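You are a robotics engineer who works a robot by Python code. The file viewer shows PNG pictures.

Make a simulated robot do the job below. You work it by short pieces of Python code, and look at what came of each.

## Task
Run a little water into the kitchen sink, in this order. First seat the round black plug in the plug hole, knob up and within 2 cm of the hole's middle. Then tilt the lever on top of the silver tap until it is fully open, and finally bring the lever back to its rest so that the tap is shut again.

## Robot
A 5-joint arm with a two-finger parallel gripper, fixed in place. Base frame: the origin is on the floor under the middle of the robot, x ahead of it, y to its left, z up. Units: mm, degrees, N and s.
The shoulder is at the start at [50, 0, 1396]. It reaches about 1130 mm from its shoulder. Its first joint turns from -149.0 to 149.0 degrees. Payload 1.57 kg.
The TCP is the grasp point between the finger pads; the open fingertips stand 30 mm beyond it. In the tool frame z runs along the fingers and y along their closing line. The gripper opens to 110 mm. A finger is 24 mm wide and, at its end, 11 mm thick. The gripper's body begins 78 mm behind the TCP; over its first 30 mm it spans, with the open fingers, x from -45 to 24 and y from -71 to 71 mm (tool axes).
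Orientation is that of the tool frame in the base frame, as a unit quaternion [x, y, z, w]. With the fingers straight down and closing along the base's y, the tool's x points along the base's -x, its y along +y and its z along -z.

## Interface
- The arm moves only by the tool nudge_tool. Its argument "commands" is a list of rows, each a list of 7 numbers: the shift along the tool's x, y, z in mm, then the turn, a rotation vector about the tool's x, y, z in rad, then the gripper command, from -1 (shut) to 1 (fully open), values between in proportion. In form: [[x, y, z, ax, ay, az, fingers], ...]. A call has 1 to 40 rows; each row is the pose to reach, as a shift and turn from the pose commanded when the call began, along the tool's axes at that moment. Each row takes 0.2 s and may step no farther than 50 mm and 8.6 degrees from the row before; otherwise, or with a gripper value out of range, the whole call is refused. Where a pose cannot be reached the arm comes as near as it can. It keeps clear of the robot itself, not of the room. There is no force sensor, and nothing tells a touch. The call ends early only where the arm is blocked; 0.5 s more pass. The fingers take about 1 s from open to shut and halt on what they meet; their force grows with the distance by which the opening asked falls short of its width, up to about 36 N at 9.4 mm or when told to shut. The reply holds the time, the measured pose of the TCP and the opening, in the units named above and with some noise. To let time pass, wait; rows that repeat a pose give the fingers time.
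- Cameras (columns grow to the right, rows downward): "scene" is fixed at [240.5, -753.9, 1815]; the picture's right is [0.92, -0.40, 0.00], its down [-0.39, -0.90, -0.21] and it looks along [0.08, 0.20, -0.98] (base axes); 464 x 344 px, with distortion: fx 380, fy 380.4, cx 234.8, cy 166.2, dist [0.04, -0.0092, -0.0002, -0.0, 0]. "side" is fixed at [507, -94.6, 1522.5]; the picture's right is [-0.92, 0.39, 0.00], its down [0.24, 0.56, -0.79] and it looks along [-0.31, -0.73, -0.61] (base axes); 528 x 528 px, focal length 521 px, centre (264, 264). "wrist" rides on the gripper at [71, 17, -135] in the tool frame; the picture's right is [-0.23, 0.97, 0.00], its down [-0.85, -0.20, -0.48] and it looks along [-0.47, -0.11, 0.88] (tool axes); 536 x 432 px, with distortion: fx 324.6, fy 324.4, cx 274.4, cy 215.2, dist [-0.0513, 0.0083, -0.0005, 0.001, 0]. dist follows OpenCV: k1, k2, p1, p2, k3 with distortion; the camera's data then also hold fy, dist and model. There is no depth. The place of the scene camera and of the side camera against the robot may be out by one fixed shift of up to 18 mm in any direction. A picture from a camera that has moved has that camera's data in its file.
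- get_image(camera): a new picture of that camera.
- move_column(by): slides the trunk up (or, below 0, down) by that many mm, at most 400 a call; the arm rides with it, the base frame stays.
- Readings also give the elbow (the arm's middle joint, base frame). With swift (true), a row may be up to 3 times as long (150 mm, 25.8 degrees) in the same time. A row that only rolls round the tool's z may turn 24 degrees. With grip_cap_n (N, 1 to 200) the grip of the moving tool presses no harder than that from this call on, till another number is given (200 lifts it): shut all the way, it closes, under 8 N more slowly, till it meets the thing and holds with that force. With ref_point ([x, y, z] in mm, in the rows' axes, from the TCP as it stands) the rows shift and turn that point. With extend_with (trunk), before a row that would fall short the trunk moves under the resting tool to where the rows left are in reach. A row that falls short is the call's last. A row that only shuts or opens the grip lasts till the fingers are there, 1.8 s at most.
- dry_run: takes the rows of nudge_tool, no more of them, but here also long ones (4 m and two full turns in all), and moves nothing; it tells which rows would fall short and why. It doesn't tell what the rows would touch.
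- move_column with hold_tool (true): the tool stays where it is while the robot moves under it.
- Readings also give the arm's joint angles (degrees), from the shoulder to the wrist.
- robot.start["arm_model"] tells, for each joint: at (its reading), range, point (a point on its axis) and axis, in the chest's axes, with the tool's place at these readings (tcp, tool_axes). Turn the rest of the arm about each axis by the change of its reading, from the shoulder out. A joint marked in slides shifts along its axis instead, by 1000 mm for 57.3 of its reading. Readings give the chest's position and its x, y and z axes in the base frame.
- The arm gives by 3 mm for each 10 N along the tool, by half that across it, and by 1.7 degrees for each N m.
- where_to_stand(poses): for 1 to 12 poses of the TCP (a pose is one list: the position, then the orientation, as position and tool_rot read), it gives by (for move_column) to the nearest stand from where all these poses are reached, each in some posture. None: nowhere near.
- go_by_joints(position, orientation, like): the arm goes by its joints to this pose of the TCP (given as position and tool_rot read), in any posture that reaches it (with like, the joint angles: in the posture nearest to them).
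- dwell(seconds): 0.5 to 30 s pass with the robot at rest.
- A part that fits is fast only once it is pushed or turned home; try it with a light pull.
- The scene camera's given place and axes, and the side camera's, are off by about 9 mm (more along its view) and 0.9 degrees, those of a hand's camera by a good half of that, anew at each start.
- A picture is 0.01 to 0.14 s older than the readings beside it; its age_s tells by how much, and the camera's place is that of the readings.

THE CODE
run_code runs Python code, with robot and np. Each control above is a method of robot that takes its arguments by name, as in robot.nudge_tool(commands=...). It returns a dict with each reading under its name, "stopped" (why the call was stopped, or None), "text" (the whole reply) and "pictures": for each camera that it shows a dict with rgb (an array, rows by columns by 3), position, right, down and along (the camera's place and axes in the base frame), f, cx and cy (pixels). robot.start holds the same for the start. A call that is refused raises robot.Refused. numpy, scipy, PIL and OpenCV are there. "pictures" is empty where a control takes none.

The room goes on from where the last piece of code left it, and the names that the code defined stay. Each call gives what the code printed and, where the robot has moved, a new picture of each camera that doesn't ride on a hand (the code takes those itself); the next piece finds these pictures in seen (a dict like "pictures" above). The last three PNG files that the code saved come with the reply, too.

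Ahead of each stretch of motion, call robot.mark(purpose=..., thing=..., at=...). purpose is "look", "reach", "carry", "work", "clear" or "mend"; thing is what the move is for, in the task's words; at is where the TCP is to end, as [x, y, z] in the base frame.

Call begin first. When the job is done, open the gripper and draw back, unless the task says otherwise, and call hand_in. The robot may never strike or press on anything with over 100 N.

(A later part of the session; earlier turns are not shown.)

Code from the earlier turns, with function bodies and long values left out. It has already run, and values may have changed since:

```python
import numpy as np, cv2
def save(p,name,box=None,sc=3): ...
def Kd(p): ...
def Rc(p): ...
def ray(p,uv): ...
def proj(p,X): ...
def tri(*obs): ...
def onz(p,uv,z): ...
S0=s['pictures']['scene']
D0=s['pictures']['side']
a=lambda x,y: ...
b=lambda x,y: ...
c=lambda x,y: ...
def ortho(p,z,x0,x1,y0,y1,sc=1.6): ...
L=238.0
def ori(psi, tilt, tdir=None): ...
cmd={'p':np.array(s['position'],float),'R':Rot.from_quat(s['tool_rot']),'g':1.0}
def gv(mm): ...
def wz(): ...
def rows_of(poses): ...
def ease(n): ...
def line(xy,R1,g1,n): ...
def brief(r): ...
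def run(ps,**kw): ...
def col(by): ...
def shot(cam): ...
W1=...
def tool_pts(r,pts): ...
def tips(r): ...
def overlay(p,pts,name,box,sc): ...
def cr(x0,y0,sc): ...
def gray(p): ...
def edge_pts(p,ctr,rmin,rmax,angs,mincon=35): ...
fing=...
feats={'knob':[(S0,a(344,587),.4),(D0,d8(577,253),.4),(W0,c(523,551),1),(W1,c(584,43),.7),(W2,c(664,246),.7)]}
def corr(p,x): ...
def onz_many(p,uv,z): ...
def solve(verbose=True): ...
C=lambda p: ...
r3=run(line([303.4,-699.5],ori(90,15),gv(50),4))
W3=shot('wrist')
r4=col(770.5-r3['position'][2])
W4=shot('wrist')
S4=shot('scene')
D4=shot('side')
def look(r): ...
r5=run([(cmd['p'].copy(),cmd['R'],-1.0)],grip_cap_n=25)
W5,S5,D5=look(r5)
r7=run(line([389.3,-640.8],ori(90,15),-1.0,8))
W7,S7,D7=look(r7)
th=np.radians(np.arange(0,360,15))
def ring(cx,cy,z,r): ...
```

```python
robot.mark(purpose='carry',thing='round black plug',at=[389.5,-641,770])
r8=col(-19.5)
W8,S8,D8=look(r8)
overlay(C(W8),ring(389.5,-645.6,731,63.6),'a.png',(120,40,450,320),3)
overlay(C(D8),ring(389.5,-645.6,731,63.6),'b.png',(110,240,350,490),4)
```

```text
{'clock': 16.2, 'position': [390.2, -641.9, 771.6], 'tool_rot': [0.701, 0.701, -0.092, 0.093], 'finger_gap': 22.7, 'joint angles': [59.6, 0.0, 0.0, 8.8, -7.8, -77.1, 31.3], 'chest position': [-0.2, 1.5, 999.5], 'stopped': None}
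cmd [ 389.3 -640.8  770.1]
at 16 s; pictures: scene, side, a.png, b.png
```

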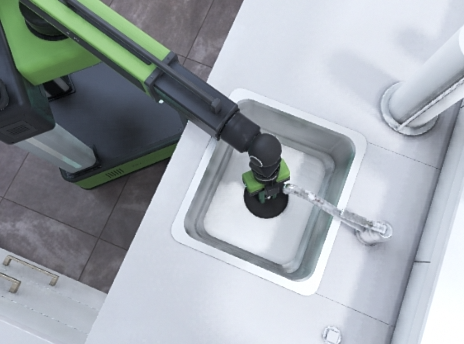

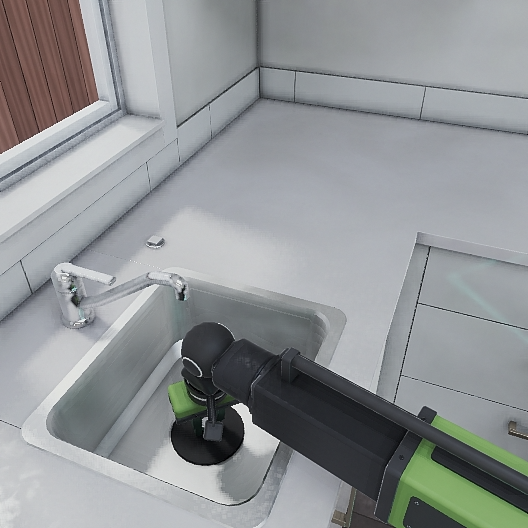

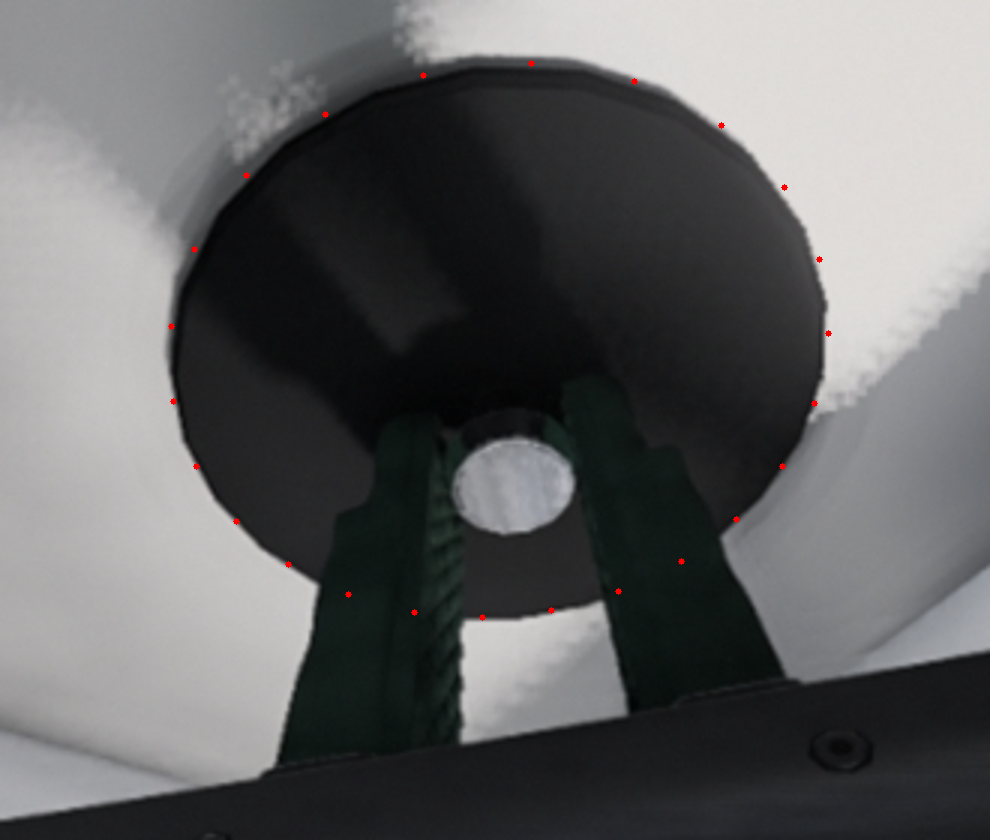

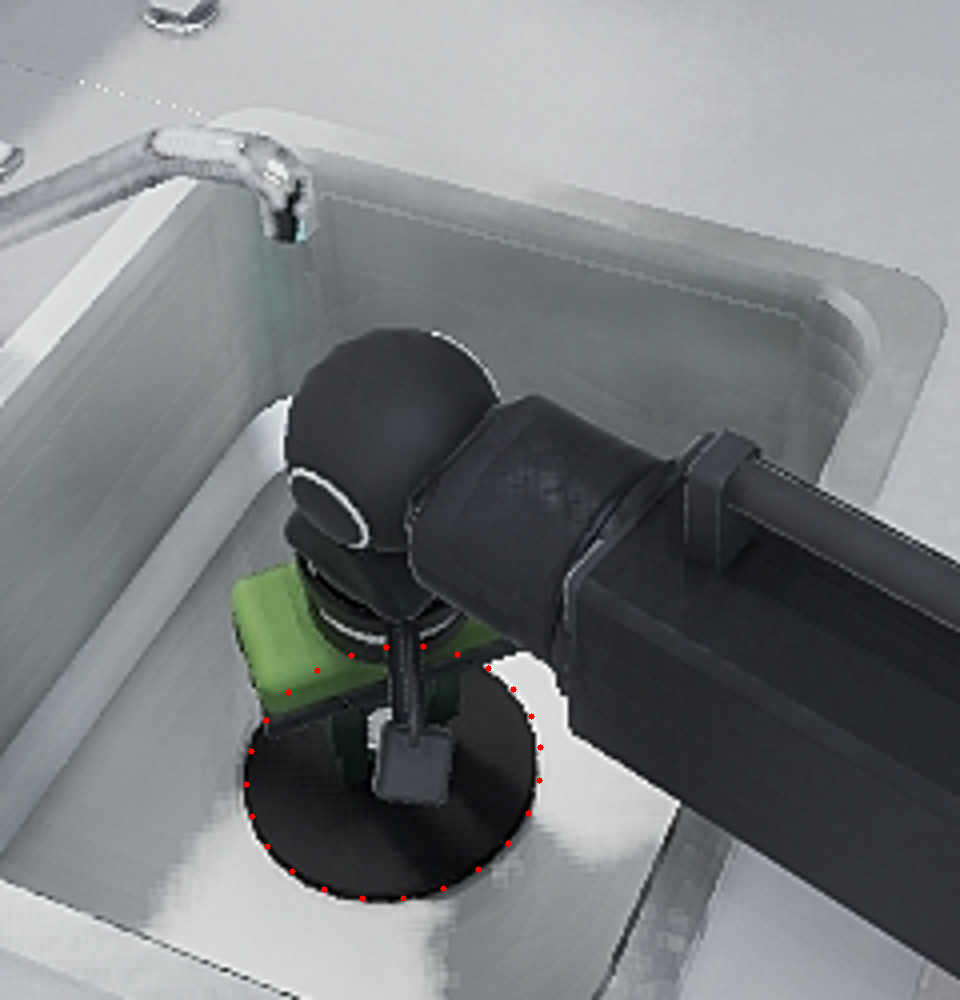

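```python
def avg(cam,r,n=8):
    ps=[shot(cam) for _ in range(n)];p=dict(ps[0]);p['rgb']=np.mean([np.asarray(q['rgb'],float) for q in ps],0);p['r']=r;p['k']={'wrist':'w','scene':'s','side':'d'}[cam];return p
Sa=avg('scene',r8);Da=avg('side',r8)
def savec(p,name,box,sc,lo=60,hi=255):
    im=np.clip((np.asarray(p['rgb'],float)-lo)/(hi-lo)*255,0,255)
    save(im,name,box,sc)
savec(Sa,'a.png',(325,195,405,255),13,100,255)
savec(Da,'b.png',(45,250,135,335),12,50,230)
savec(W1,'c.png',(476,85,536,175),11,100,240)
```

```text
at 16 s; pictures: a.png, b.png, c.png
```

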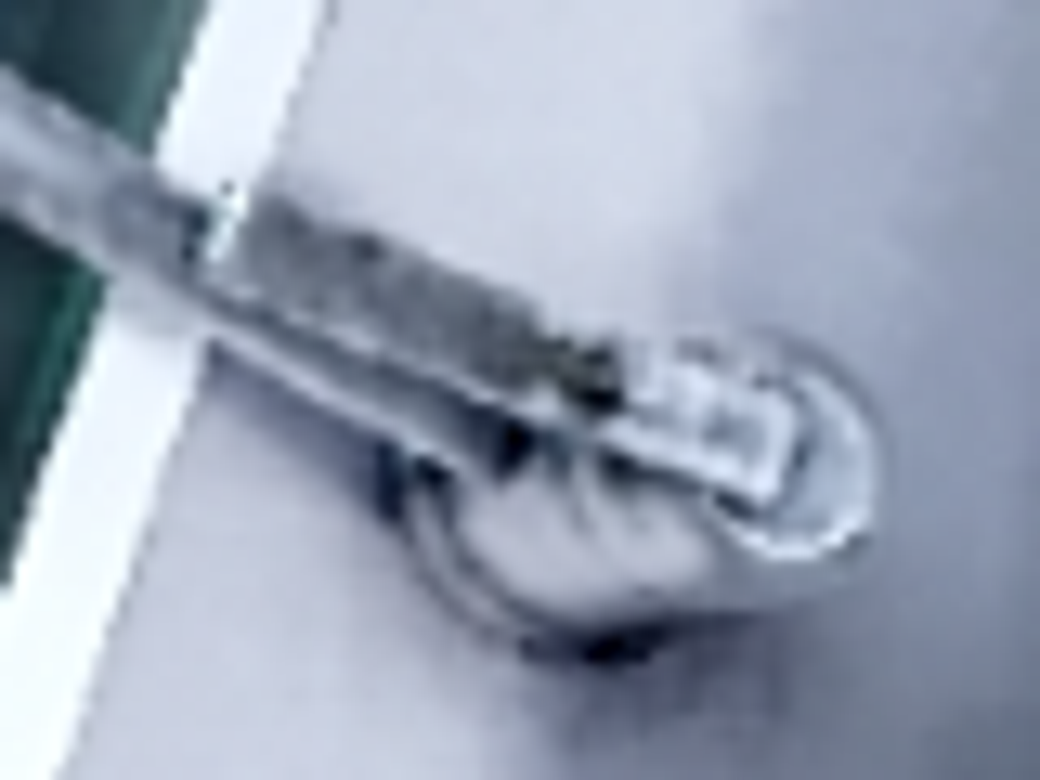

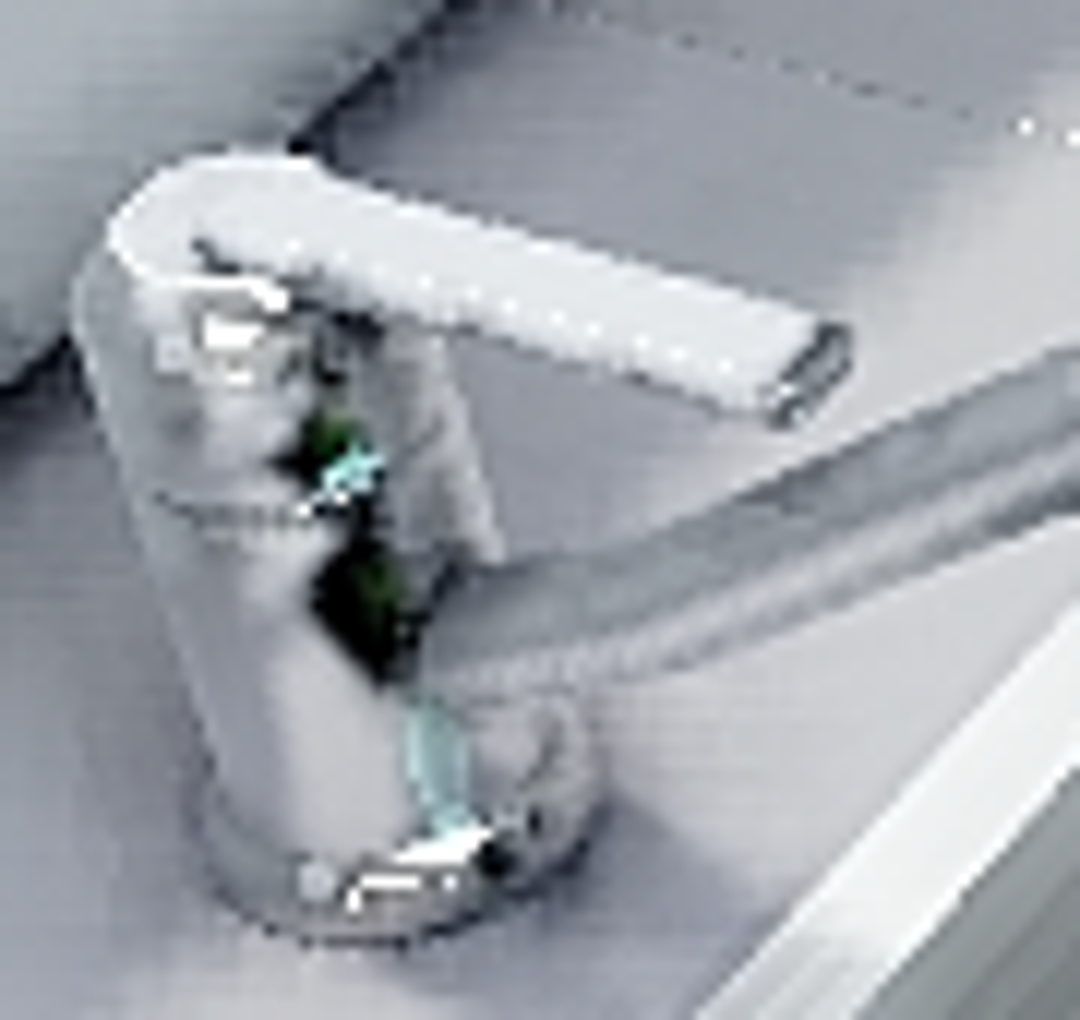

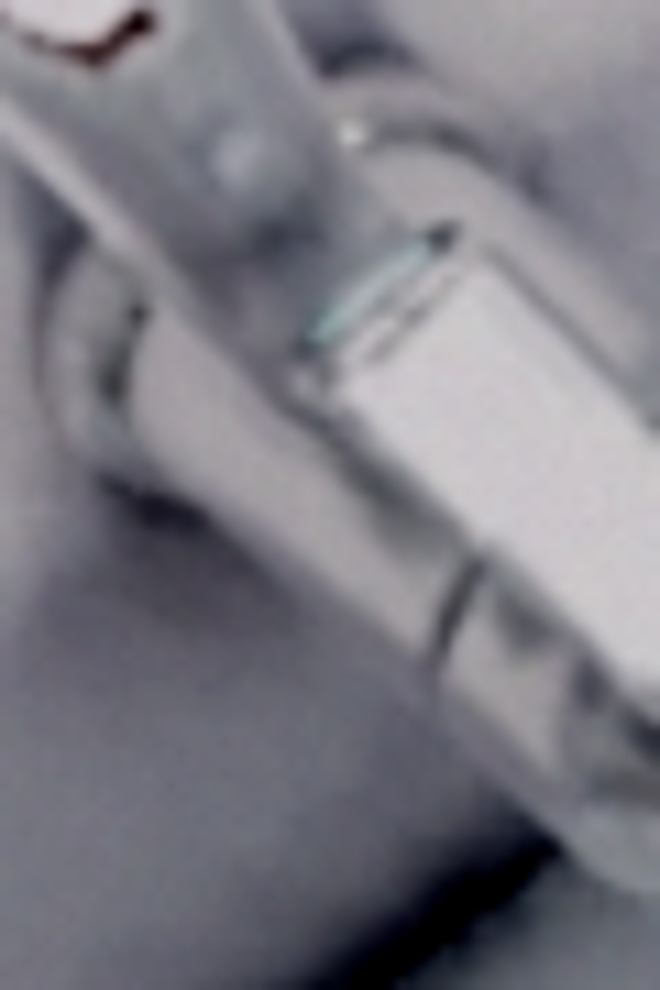

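```python
sa=cr(325,195,13);da=cr(45,250,12);wa=cr(476,85,11)
feats['tipL']=[(Sa,sa(248,198),.8),(Da,da(765,392),.6),(W1,wa(472,255),.8)]
feats['tipR']=[(Sa,sa(215,280),.8),(Da,da(824,322),.6),(W1,wa(335,385),.8)]
feats['rootL']=[(Sa,sa(800,400),1),(Da,da(197,243),1)]
feats['captop']=[(Sa,sa(775,462),.7),(Da,da(228,222),.7)]
feats['base']=[(Sa,sa(578,492),1.2),(Da,da(392,785),1.2)]
feats['knob']+= [(W3,c(559,252),.7),(W4,cr(150,80,4)(562,490),.9)]
XC=solve()
F={n:XC[29+3*j:32+3*j] for j,n in enumerate(feats)}
tip=(F['tipL']+F['tipR'])/2;dv=F['captop']-tip;print(tip,dv,np.linalg.norm(dv[:2]),np.degrees(np.arctan2(dv[1],dv[0])),np.linalg.norm(F['tipL']-F['tipR']))
U=np.array([np.cos(np.radians(-44.5)),np.sin(np.radians(-44.5)),0]);V=np.array([-U[1],U[0],0]);Z=np.array([0,0,1.])
O=np.array([*F['captop'][:2],0])
def onplane(p,uv,off=0):
    o,v=ray(C(p),uv);t=(off-(o-O)@V)/(v@V);X=o+t*v;return np.array([(X-O)@U,X[2]]).round(1)
b7=cr(40,245,7)
for nm,uv,off in [('tip bottom',da(775,422),9),('tip top',da(765,392),9),('seam',da(270,520),23),('spout root',b7(300,400),0),('spout mid',b7(520,335),0),('spout bend',b7(770,238),0),('spout bend2',b7(935,243),0),('spout end',b7(997,365),0)]: print(nm,onplane(Da,uv,off))
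print('spout end', tri((C(S0),a(512,436)),(C(D0),b(486,225)),(C(W1),c(868,80))))
```

```text
cams [[  5.16  -8.29  -5.11  -0.08   0.06  -0.32]
 [  0.12   3.92 -19.26   0.1   -0.65   0.05]
 [ -1.21 -12.96 -12.2   -0.25  -0.35  -0.16]] finger [10.8 29.9 10.5]
plug [ 303.6 -704.4  731.8   63.6] [0.4 1.  1.7 0.4] hole [ 389.3 -645.2  726.3   43.7] [0.8 1.  1.8 0.4]
knob [ 303.5 -704.   757.3] [0.4 1.  1.6]
tipL [ 488.1 -763.9 1007.8] [1.2 1.6 1.9]
tipR [ 478.3 -773.6 1008.7] [1.2 1.7 1.9]
rootL [ 552.1 -825.2 1008.5] [1.9 3.  3. ]
captop [ 547.3 -832.9 1004.7] [1.6 2.6 2.5]
base [ 549.5 -834.1  903.4] [2.2 3.6 4.2]
prior 21 rms 0.9 
fing 44 rms 0.69 [ 0.9 -0.7  0.7  1.  -1.7 -0.7  0.3  0.5  0.1 -0.1 -0.3  0.2  0.8  0.9
 -0.  -0.7  0.1  0.1  0.2  0.7 -0.7 -0.3 -0.6  0.4  1.4 -0.7  0.4  1.3
 -0.9 -0.4 -0.8 -0.9  0.4 -0.6  0.3  0.   1.2 -0.3  0.5  0.2  0.4  0.4
  0.5 -1.1]
ball 6 rms 0.31 [-0.4  0.6  0.  -0.1 -0.1 -0.3]
plug0 29 rms 0.09 
plug1 39 rms 0.28 
plug2 23 rms 0.27 
plug3 50 rms 0.4 
hole4 28 rms 0.2 
hole5 36 rms 0.17 
hole6 21 rms 0.1 
knob 14 rms 0.7 [ 0.3  0.2 -0.2  0.2 -0.6  1.4 -0.1 -0.6 -0.7 -0.2 -1.1  0.3  1.5  0.1]
tipL 6 rms 0.42 [-0.   0.4  0.5  0.5  0.5  0.3]
tipR 6 rms 0.63 [0.7 0.3 1.1 0.6 0.5 0.3]
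rootL 4 rms 0.4 [-0.6  0.2 -0.5 -0.1]
captop 4 rms 0.24 [ 0.4 -0.1  0.3  0.1]
base 4 rms 0.41 [-0.7  0.1 -0.5 -0.1]
[ 483.20596231 -768.75291935 1008.2455859 ] [ 64.09543613 -64.1303478   -3.55417422] 90.66932470372957 -45.01559975723017 13.868015245568056
tip bottom [ -91.8 1004.8]
tip top [ -91.4 1009.6]
seam [-16.4 976.4]
spout root [-18.6 939.4]
spout mid [-89.1 981.3]
spout bend [-161.6 1030.3]
spout bend2 [-202.2 1040.8]
spout end [-213.1 1011.3]
spout end (array([ 396.3, -679.5, 1018.4]), [2.2, 0.3, 2.1])
at 16 s; pictures: none, as the robot has not moved
```

```python
robot.mark(purpose='clear',thing='round black plug',at=[389,-606,1100])
p0=cmd['p'].copy();R0=cmd['R']
ps=[(p0+[0,dy,0],R0,gv(g)) for dy,g in [(0,46),(0,46),(0,46),(2,46),(10,46),(22,46),(31,46),(35,46)]]
r9=run(ps)
W9=shot('wrist');W9['r']=r9;W9['k']='w'
assert r9['finger_gap']>40 and r9['stopped'] is None
r10=col(330)
W10,S10,D10=look(r10)
overlay(C(W9),ring(389.3,-645.2,731.8,63.6),'a.png',(0,0,536,432),2)
overlay(C(D10),ring(389.3,-645.2,731.8,63.6),'b.png',(30,150,400,520),3)
save(W10,'c.png',None,2)
```

```text
{'clock': 18.5, 'position': [390.2, -606.7, 769.4], 'tool_rot': [0.701, 0.701, -0.093, 0.093], 'finger_gap': 45.4, 'joint angles': [58.0, 0.0, 0.0, 7.0, -8.2, -77.2, 32.9], 'chest position': [-0.5, -0.8, 999.3], 'stopped': None}
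cmd [ 389.3 -605.8  770.1]
{'clock': 22.7, 'position': [388.5, -606.7, 1100.7], 'tool_rot': [0.701, 0.701, -0.092, 0.093], 'finger_gap': 45.4, 'joint angles': [58.0, 0.0, 0.0, 7.0, -8.1, -77.2, 32.9], 'chest position': [-0.1, -0.0, 1329.7], 'stopped': None}
cmd [ 389.3 -605.8 1100.1]
at 23 s; pictures: scene, side, a.png, b.png, c.png
```

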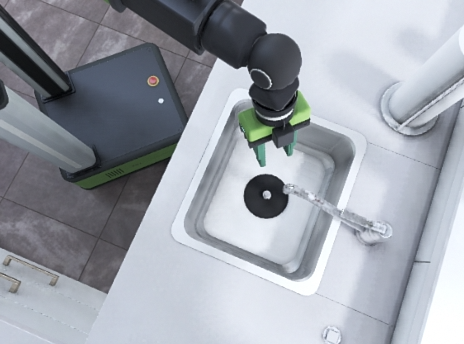

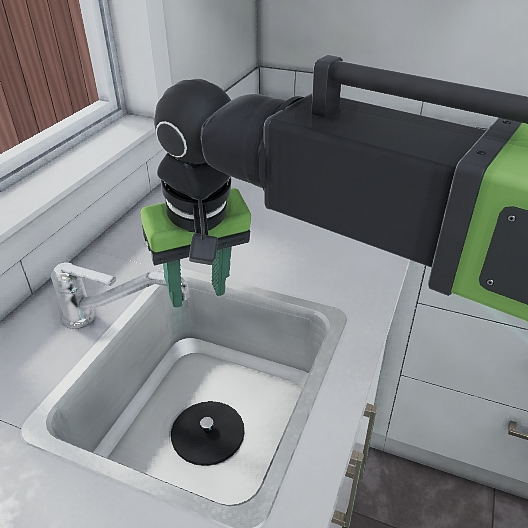

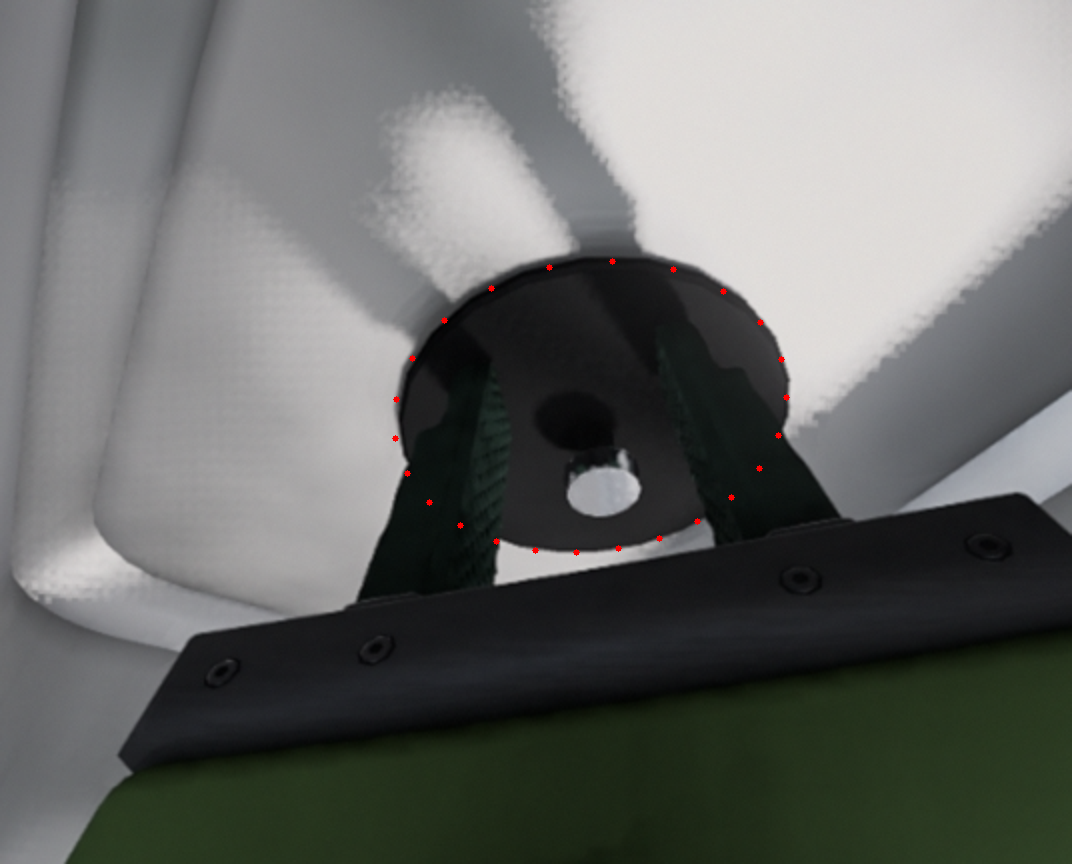

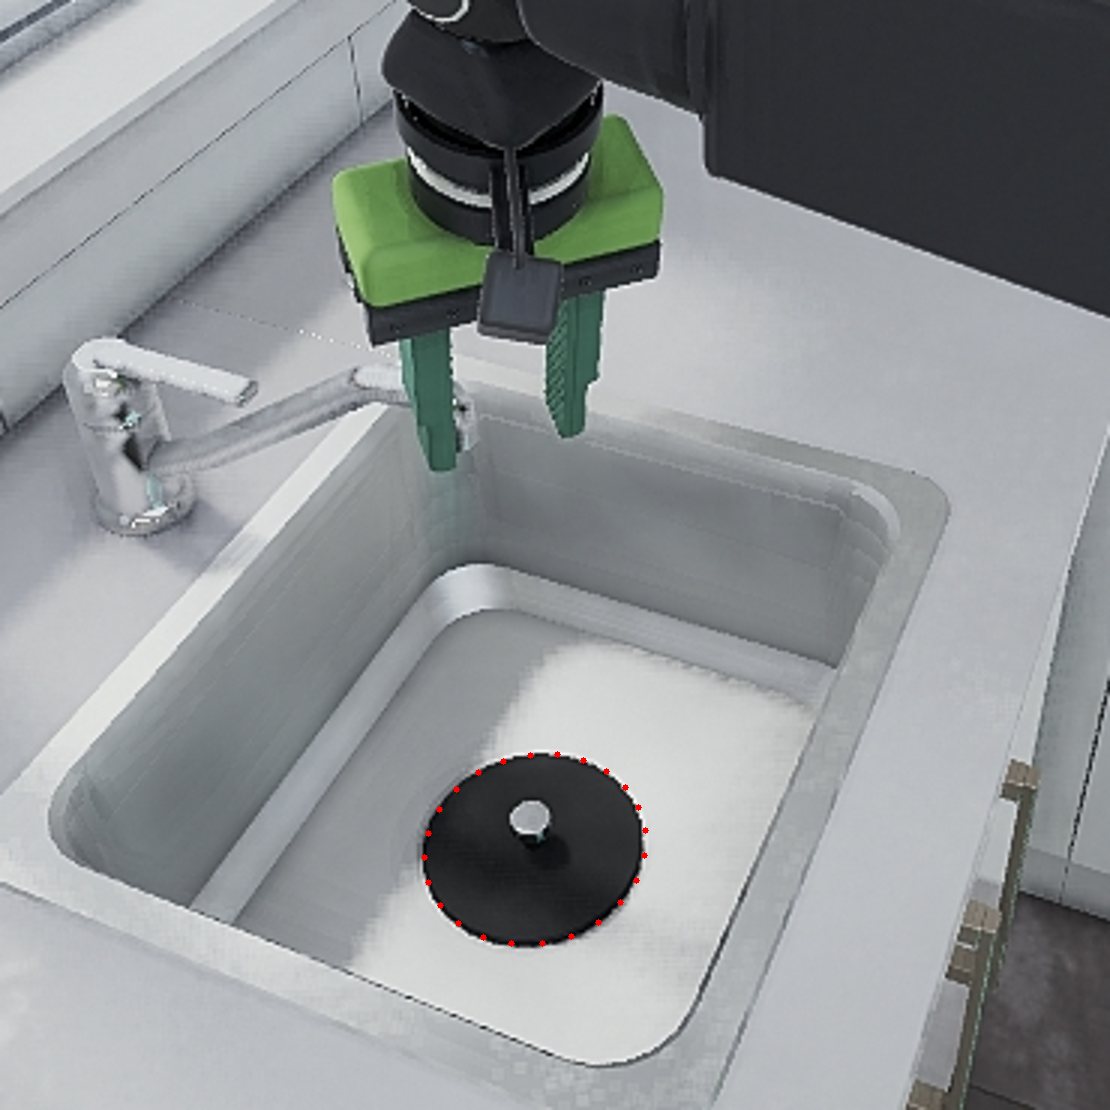

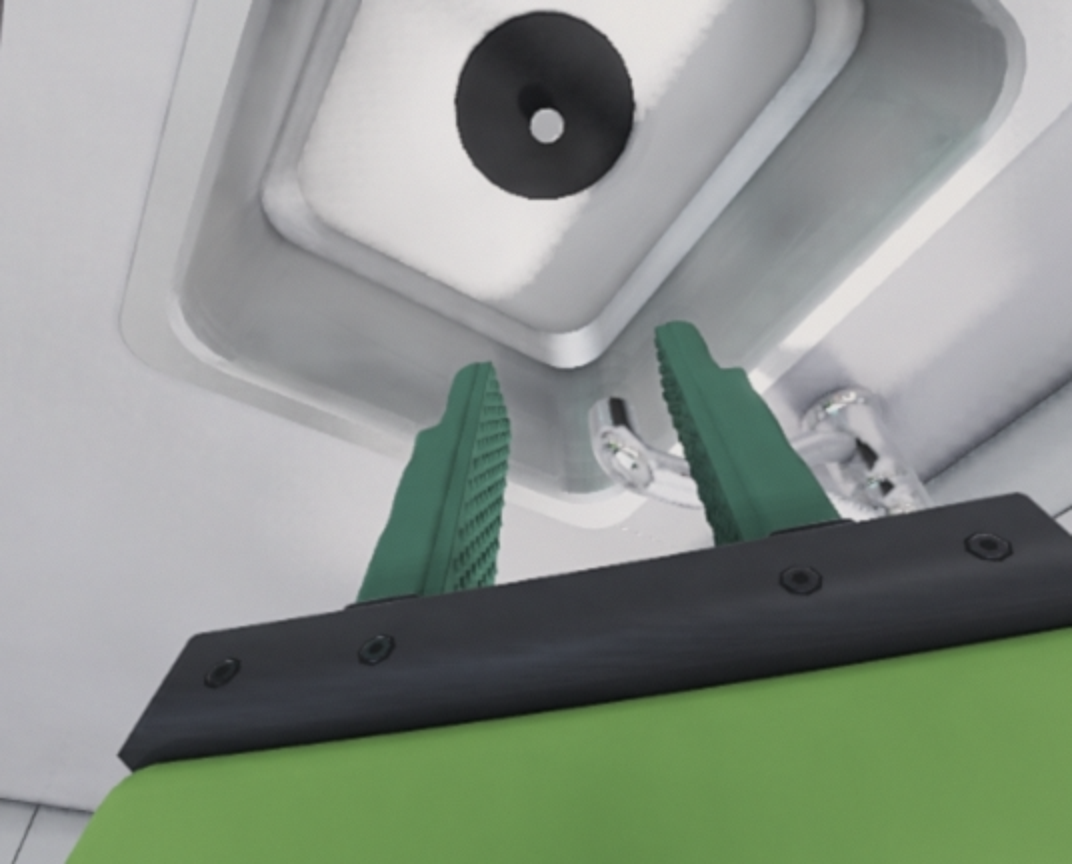

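```python
ang=-44.8
U=np.array([np.cos(np.radians(ang)),np.sin(np.radians(ang)),0]);V=np.array([-U[1],U[0],0])
O=np.array([*(tip+91.5*U)[:2],0]);print(O)
g=O-57.4*U
ps=line(g[:2],ori(180+ang,15),gv(46),12)
d=robot.dry_run(commands=rows_of(ps))['text'];print(d)
if d.startswith('every'):
    robot.mark(purpose='reach',thing='lever on top of the silver tap',at=[float(g[0]),float(g[1]),1014])
    r11=run(ps)
    W11=avg('wrist',r11,4);S11=avg('scene',r11,4);D11=avg('side',r11,4)
    pts=np.array([F['tipL'],F['tipR'],F['captop'],F['rootL']])
    overlay(C(W11),pts,'a.png',(180,40,400,280),5)
    overlay(C(D11),np.r_[pts,tips(r11)],'b.png',(0,130,220,350),5)
    save(W11,'c.png',None,2)
```

```text
[ 548.1316847  -833.22694956    0.        ]
every row is in reach
{'clock': 25.6, 'position': [507.8, -793.2, 1099.7], 'tool_rot': [0.378, 0.916, -0.049, 0.123], 'finger_gap': 45.4, 'joint angles': [61.1, 0.0, 0.0, 19.3, 4.5, -75.6, -16.9], 'chest position': [-0.3, -0.7, 1328.6], 'stopped': None}
cmd [ 507.4 -792.8 1100.1]
at 26 s; pictures: scene, side, a.png, b.png, c.png
```

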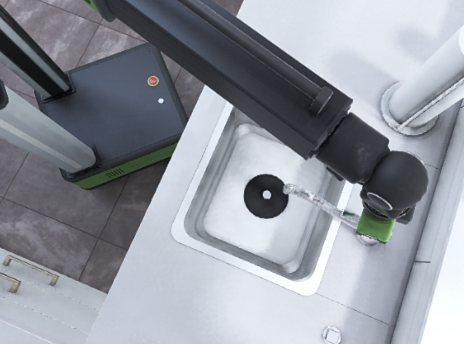

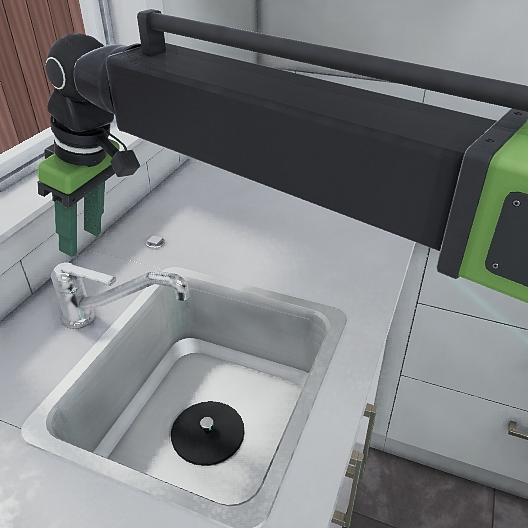

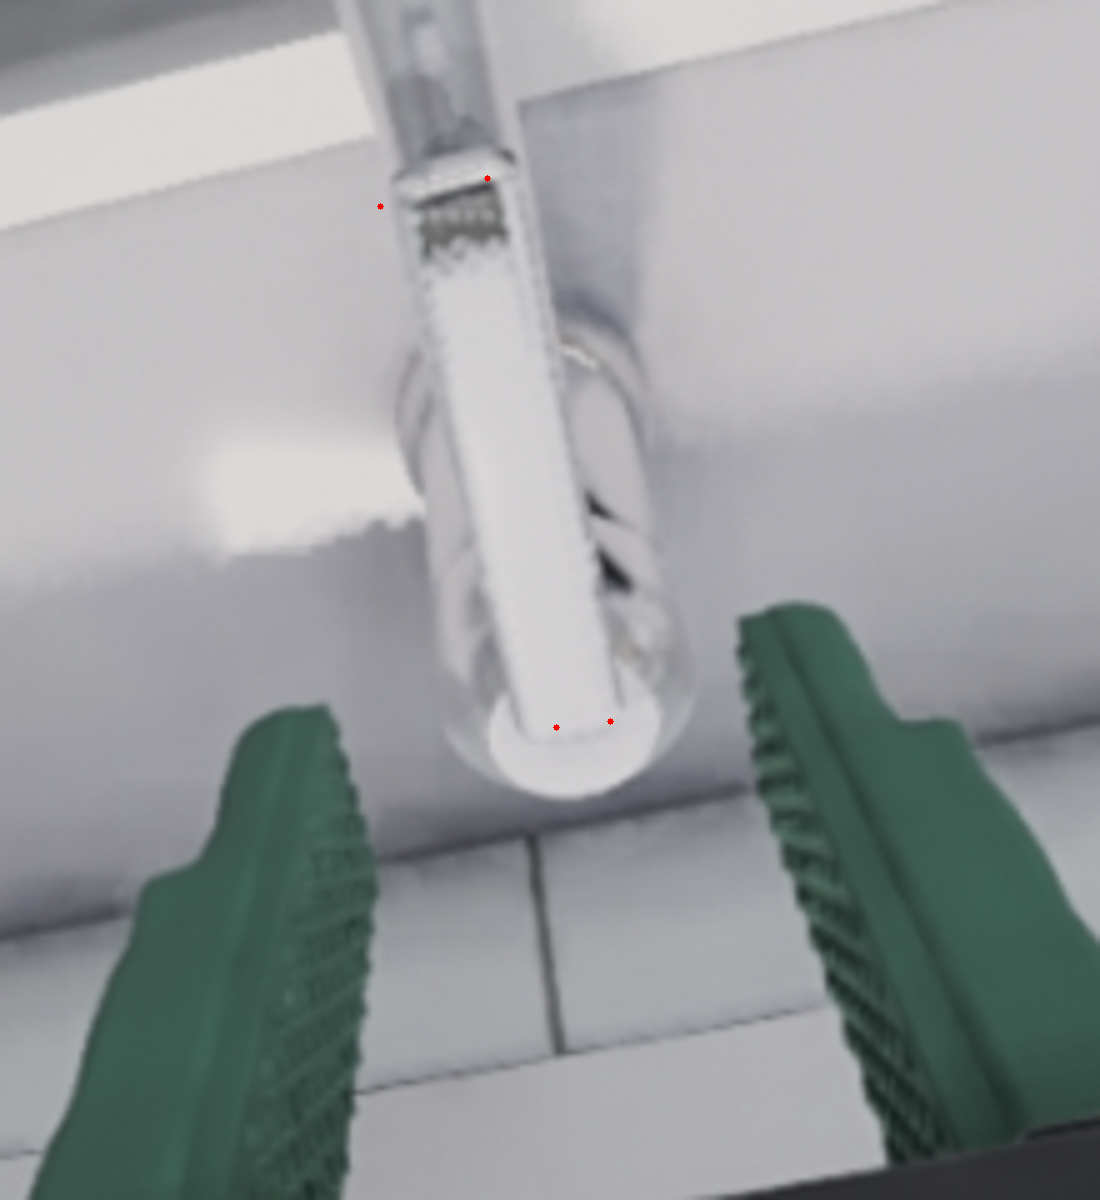

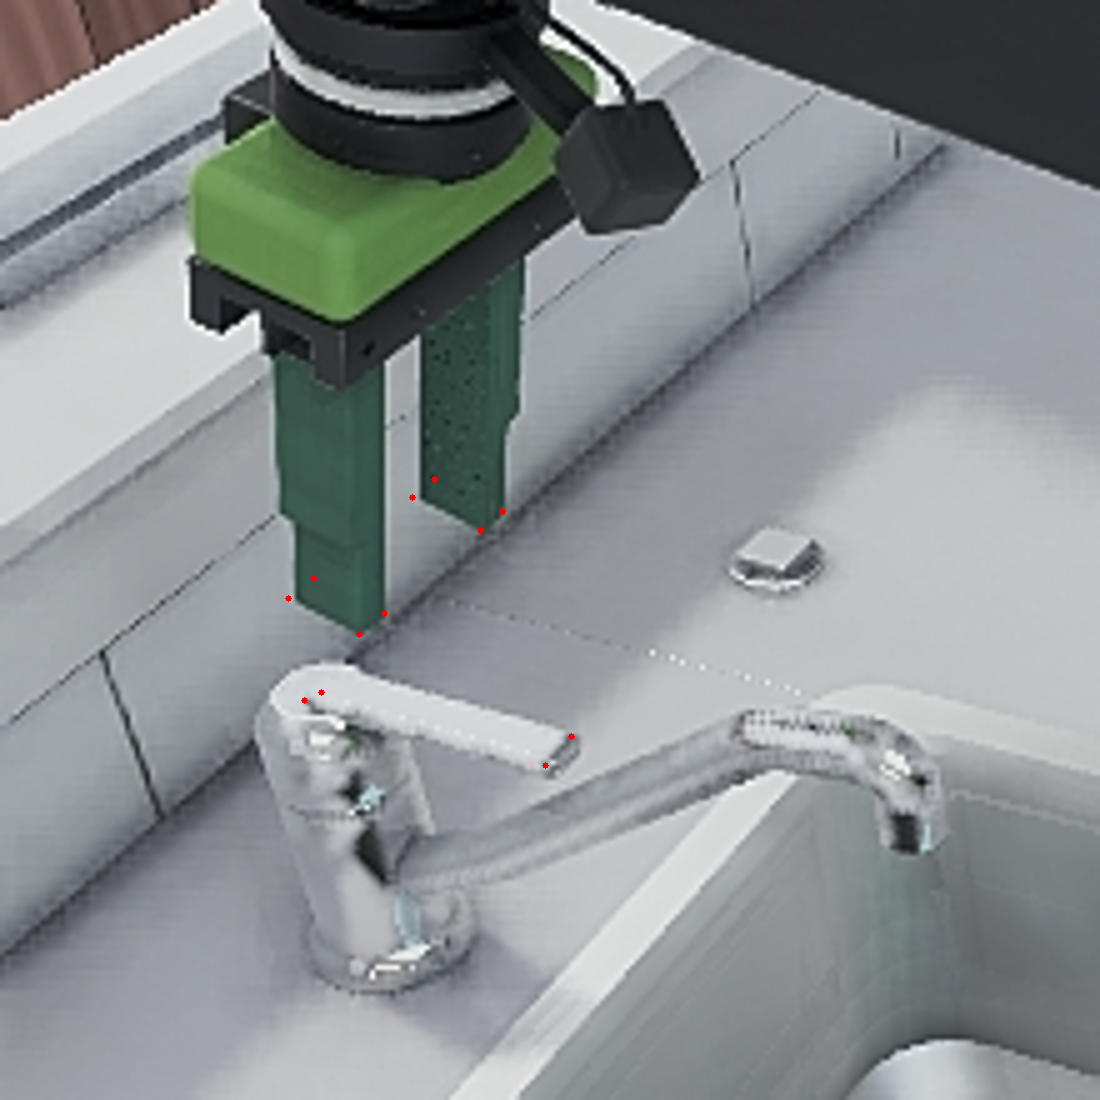

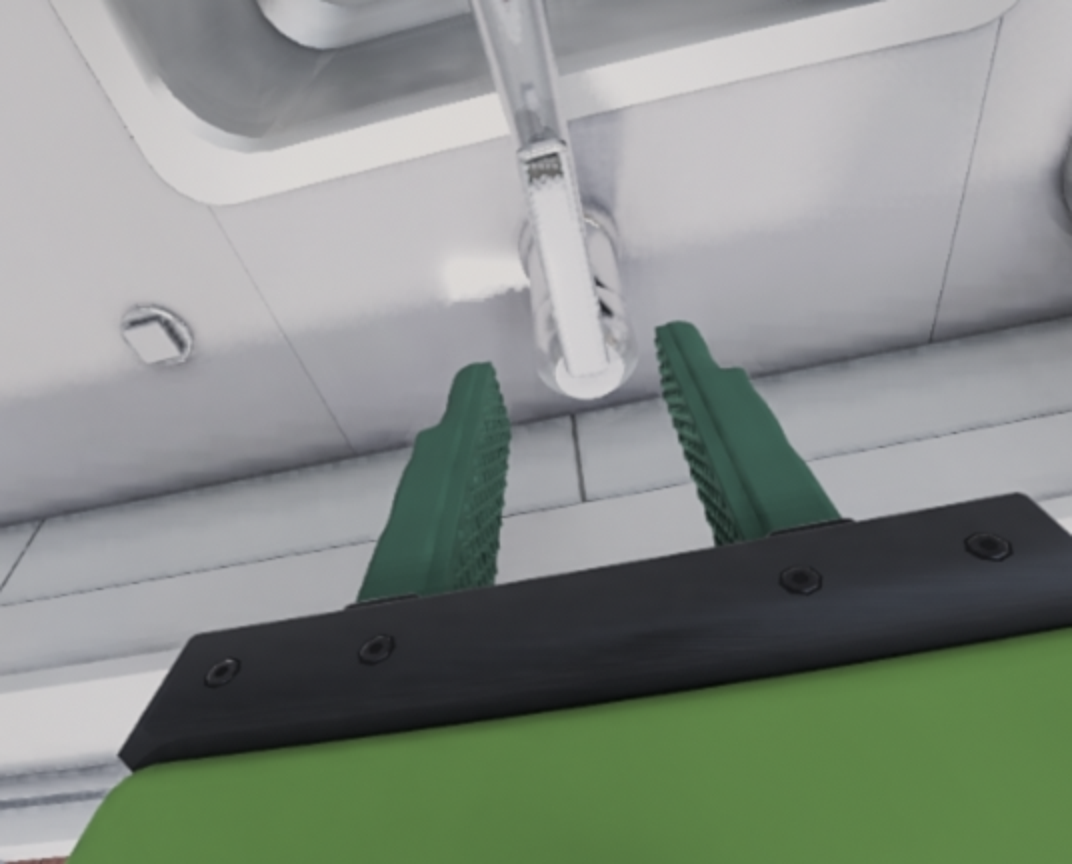

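```python
w5=cr(180,40,5);d5=cr(0,130,5)
feats['tipL'].append((W11,w5(508,176),.7));feats['tipR'].append((W11,w5(405,203),.7))
feats['captop'].append((W11,w5(575,730),.7));feats['rootL'].append((W11,w5(618,727),.8))
feats['knob2']=[(W10,c(547,125),.7),(W9,c(603,491),1),(D10,cr(30,150,3)(530,818),.5)]
fing+=[(D11,(1,1,1),d5(362,634),.7),(D11,(-1,1,1),d5(296,601),.7),(D11,(1,1,0),d5(385,613),.7),(D11,(1,-1,0),d5(482,530),.7),(D11,(-1,-1,0),d5(422,499),.7),
       (W11,(1,-1,0),w5(328,705),.7),(W11,(1,1,0),w5(739,619),.7)]
XC=solve()
F={n:XC[29+3*j:32+3*j] for j,n in enumerate(feats)}
tip=(F['tipL']+F['tipR'])/2;dv=F['captop']-tip;print(tip,dv,np.linalg.norm(dv[:2]),np.degrees(np.arctan2(dv[1],dv[0])),np.linalg.norm(F['tipL']-F['tipR']))
for uv in [(405,203),(508,176),(533,744),(618,727),(462,480),(577,450)]:
    X=onz(C(W11),w5(*uv),tip[2]);print(uv,((X-O)@U).round(1),((X-O)@V).round(1))
print('tcp',(np.array(r11['position'])-O)@U,(np.array(r11['position'])-O)@V)
for nm,uv,off in [('tip bottom',da(775,422),9),('tip top',da(765,392),9),('seam',da(270,520),21),('spout root',b7(300,400),2),('spout mid',b7(520,335),2),('spout bend',b7(770,238),2)]: print(nm,onplane(Da,uv,off))
```

```text
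cams [[  5.53  -9.42  -6.24  -0.23   0.05  -0.66]
 [  0.46   2.96 -16.09   0.14  -0.65   0.45]
 [ -0.29  -9.84 -11.19  -0.34  -0.3   -0.11]] finger [11.  29.6 11. ]
plug [ 303.6 -703.9  732.3   63.7] [0.4 0.9 1.6 0.3] hole [ 389.6 -644.4  726.4   43.7] [0.6 0.8 1.6 0.3]
knob [ 303.5 -703.5  758.2] [0.4 0.9 1.6]
tipL [ 489.3 -762.2 1008.7] [0.6 0.7 1.7]
tipR [ 479.8 -771.8 1009.8] [0.6 0.8 1.9]
rootL [ 553.4 -824.6 1010. ] [1.3 1.5 2.4]
captop [ 549.  -830.5 1007.3] [1.  1.2 1.9]
base [ 550.7 -832.3  905.3] [1.9 3.1 3.9]
knob2 [ 390.7 -645.9  755.8] [0.5 1.6 2. ]
prior 21 rms 0.97 
fing 58 rms 0.96 [ 1.7 -1.8  1.   1.  -1.3 -1.1  1.1 -1.   0.5 -0.2 -0.2  0.2  0.7  1.3
  0.3 -0.3  0.1  0.5  0.2  0.8 -0.5  0.1 -0.6  0.6  1.4 -0.8  0.   1.2
 -1.1 -0.2 -0.6 -0.7 -0.2 -0.2 -0.1  0.4  0.5 -0.   0.6  0.2  0.4  0.5
  0.5 -1.1 -0.3 -0.8  0.1 -0.6  0.1 -0.8 -0.3 -0.4 -0.8 -0.1  0.   1.6
 -3.7  2.8]
ball 6 rms 0.34 [-0.1  0.8  0.2 -0.  -0.1 -0.2]
plug0 29 rms 0.1 
plug1 39 rms 0.29 
plug2 23 rms 0.27 
plug3 50 rms 0.4 
hole4 28 rms 0.18 
hole5 36 rms 0.1 
hole6 21 rms 0.11 
knob 14 rms 0.86 [ 0.1  0.1  0.3 -0.1 -1.7  1.4 -0.3 -0.4 -0.5 -0.  -0.8  0.   2.1 -0.2]
tipL 8 rms 0.67 [-0.   0.2  0.5  1.1  1.3  0.3 -0.5 -0. ]
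tipR 8 rms 0.92 [ 0.7 -0.2  0.8  1.3  1.8 -0.1 -0.9  0.1]
rootL 6 rms 0.46 [-0.5  0.7 -0.6 -0.4  0.1 -0.2]
captop 6 rms 0.42 [ 0.5 -0.7 -0.3 -0.1 -0.4 -0.2]
base 4 rms 0.45 [-0.7  0.2 -0.5 -0.1]
knob2 6 rms 0.45 [-0.8 -0.   0.6 -0.3  0.  -0.4]
[ 484.56533746 -767.01593654 1009.25484177] [ 64.39062613 -63.4445236   -1.99270069] 90.3955768192146 -44.57596410658239 13.544504235765734
(405, 203) -91.6 -4.2
(508, 176) -91.9 9.2
(533, 744) -1.7 -4.3
(618, 727) -1.6 9.7
(462, 480) -51.5 -5.4
(577, 450) -52.2 11.4
tcp -56.82254120104628 -0.01713270753761363
tip bottom [ -92.1 1005.2]
tip top [ -91.6 1010. ]
seam [-13.7 973.9]
spout root [-20.4 941.7]
spout mid [-91.2 983.9]
spout bend [-163.9 1033.2]
at 26 s; pictures: none, as the robot has not moved
```

```python
O=O+2.7*V
g=O-57.4*U
robot.mark(purpose='reach',thing='lever on top of the silver tap',at=[float(g[0]),float(g[1]),1015])
r12=col(1015-cmd['p'][2])
W12=avg('wrist',r12,4);S12=avg('scene',r12,4);D12=avg('side',r12,4)
def UVZ(u,v,z): return O+u*U+v*V+z*Z
def lever_pts(theta,H=(0,976)):
    out=[];t=np.radians(theta)
    for u,z in[(-91.7,1009.5),(-70,1009.5),(-45,1009.5),(-20,1009.5),(0,1009.5)]:
        du,dz=u-H[0],z-H[1];u2=H[0]+du*np.cos(t)+dz*np.sin(t);z2=H[1]-du*np.sin(t)+dz*np.cos(t)
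        out+=[UVZ(u2,v,z2) for v in(-7,7)]
    return np.array(out)
overlay(C(W12),lever_pts(0),'a.png',(180,60,400,300),5)
overlay(C(D12),np.r_[lever_pts(0),tips(r12)],'b.png',(30,200,170,340),8)
print((np.array(r12['position'])-O)@U,(np.array(r12['position'])-O)@V)
```

```text
{'clock': 27.1, 'position': [506.5, -792.4, 1015.2], 'tool_rot': [0.378, 0.916, -0.05, 0.122], 'finger_gap': 45.4, 'joint angles': [61.1, 0.0, 0.0, 19.3, 4.5, -75.5, -16.9], 'chest position': [-0.2, -0.9, 1244.5], 'stopped': None}
cmd [ 507.4 -792.8 1015. ]
-58.30869052651473 -3.065500591261063
at 27 s; pictures: scene, side, a.png, b.png
```

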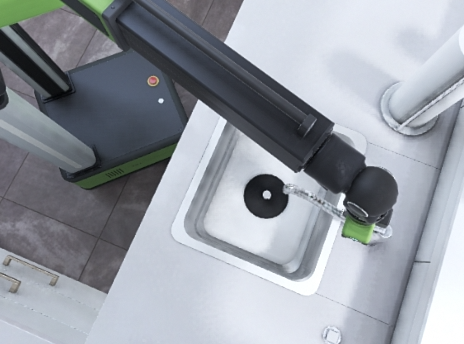

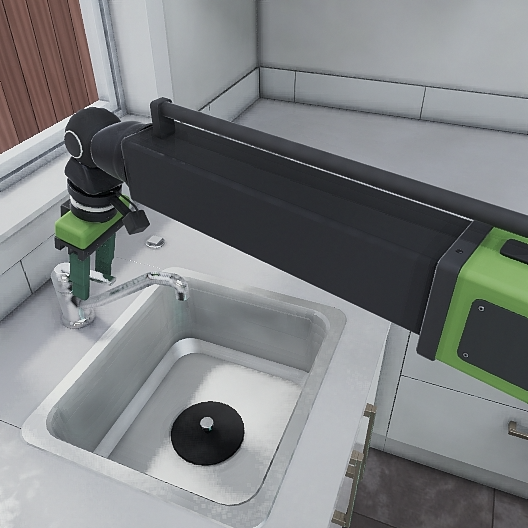

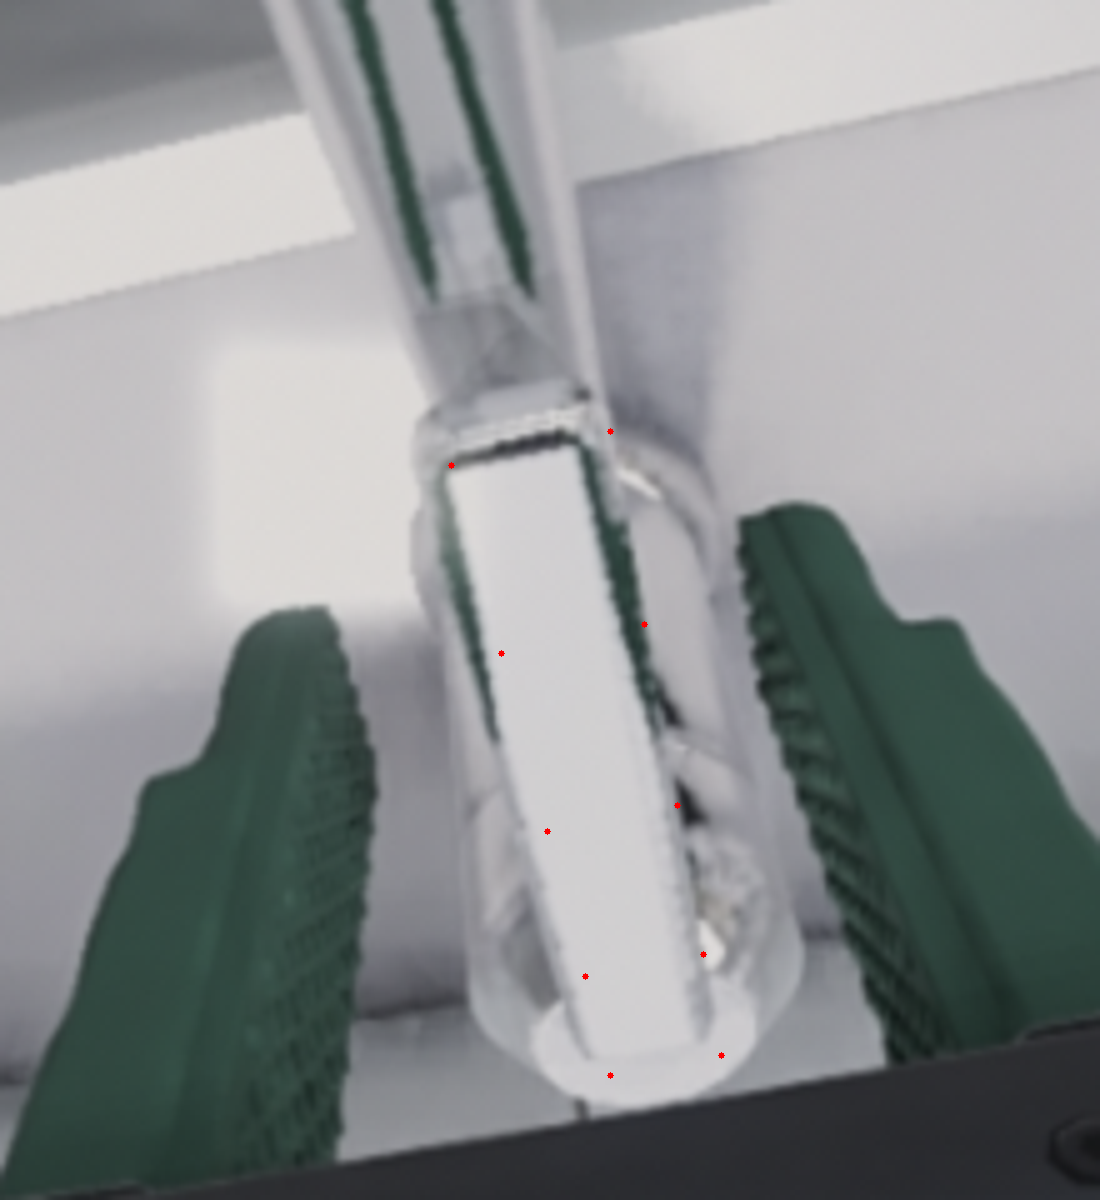

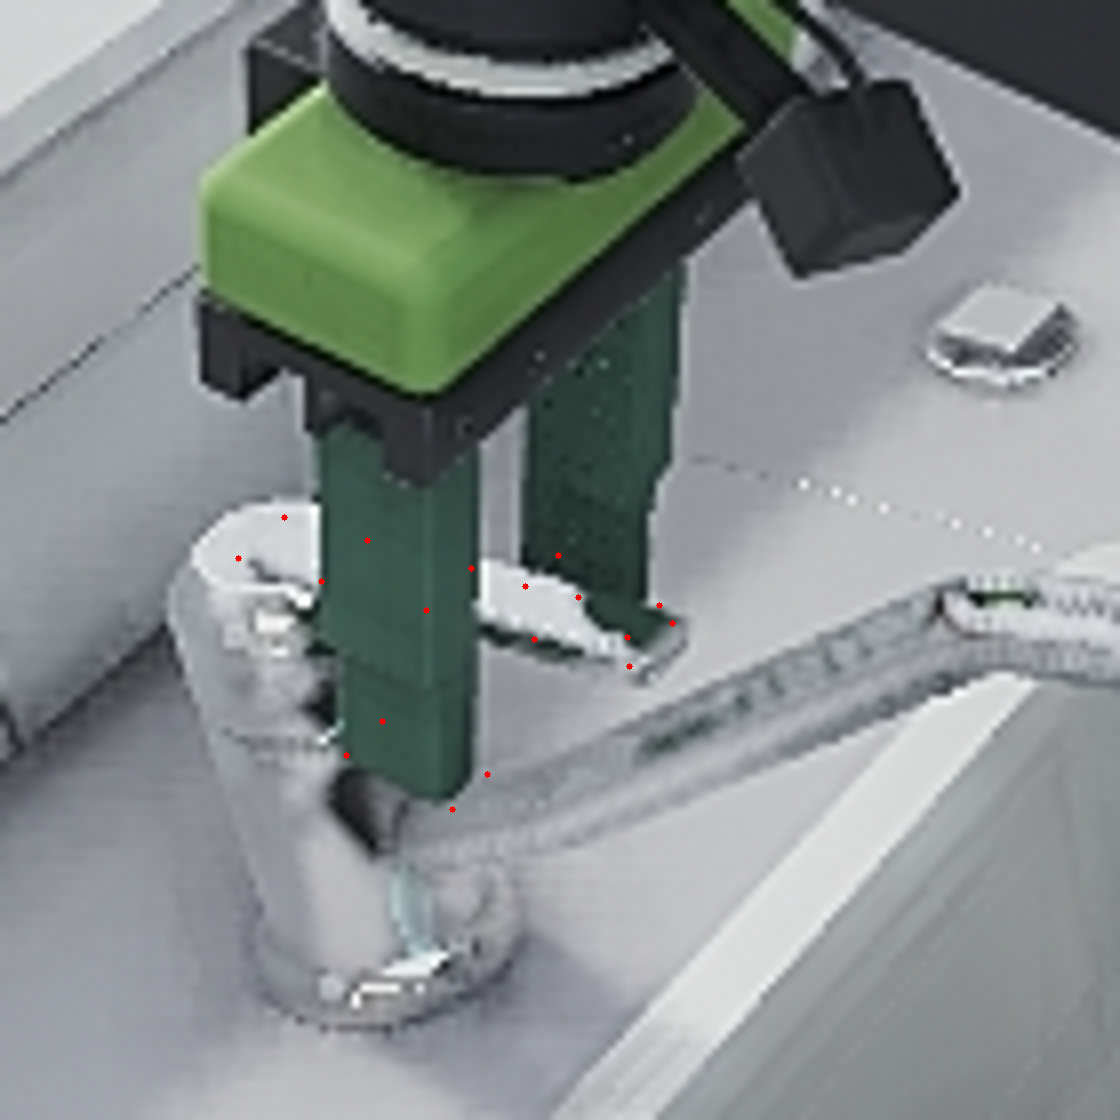

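```python
robot.mark(purpose='reach',thing='lever on top of the silver tap',at=[float(x) for x in cmd['p']+1.3*V])
pg=cmd['p']+1.3*V
r13=run([(pg,cmd['R'],gv(34)),(pg,cmd['R'],-1.0)],grip_cap_n=22)
W13=avg('wrist',r13,4);D13=avg('side',r13,4)
overlay(C(W13),lever_pts(0),'a.png',(180,60,400,300),5)
overlay(C(D13),np.r_[lever_pts(0)],'b.png',(30,200,170,340),8)
from scipy.optimize import brentq
G0=dict(p=cmd['p'].copy(),R=cmd['R'],wz=wz())
piv0=np.array([-65.,1006.]);vg=(G0['p']-O)@V
pt=G0['R'].inv().apply(UVZ(piv0[0],vg,piv0[1])-G0['p']);print('pivot in tool',pt)
def arc_pose(theta,H=(0,976)):
    t=np.radians(theta);du,dz=piv0-H
    P=UVZ(H[0]+du*np.cos(t)+dz*np.sin(t),vg,H[1]-du*np.sin(t)+dz*np.cos(t))
    f=lambda al:(P-ori(180+ang,al).apply(pt+[0,0,L]))[2]-G0['wz']
    al=brentq(f,5,80);R=ori(180+ang,al);return (P-R.apply(pt),R,-1.0),al
for t in range(0,50,5): (p,R,_),al=arc_pose(t);print(t,round(al,1),((p-O)@U).round(1),p[2].round(1))
print(robot.dry_run(commands=rows_of([arc_pose(t)[0] for t in range(3,46,3)]))['text'])
```

```text
{'clock': 28.6, 'position': [510.2, -792.2, 1016.3], 'tool_rot': [0.379, 0.916, -0.05, 0.123], 'finger_gap': 17.6, 'joint angles': [61.0, 0.0, 0.0, 19.3, 4.4, -75.5, -16.5], 'chest position': [-0.1, -0.9, 1244.6], 'stopped': None}
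cmd [ 508.3 -791.9 1015. ]
pivot in tool [ 9.67040769e+00 -7.00694933e-14  6.72630769e+00]
0 15.0 -57.4 1015.0
5 20.0 -55.3 1021.2
10 23.6 -52.6 1026.9
15 26.6 -49.4 1032.1
20 29.1 -45.6 1037.0
25 31.3 -41.5 1041.4
30 33.0 -36.9 1045.4
35 34.6 -31.9 1048.9
40 35.8 -26.6 1051.9
45 36.8 -21.0 1054.4
every row is in reach
at 29 s; pictures: scene, side, a.png, b.png
```

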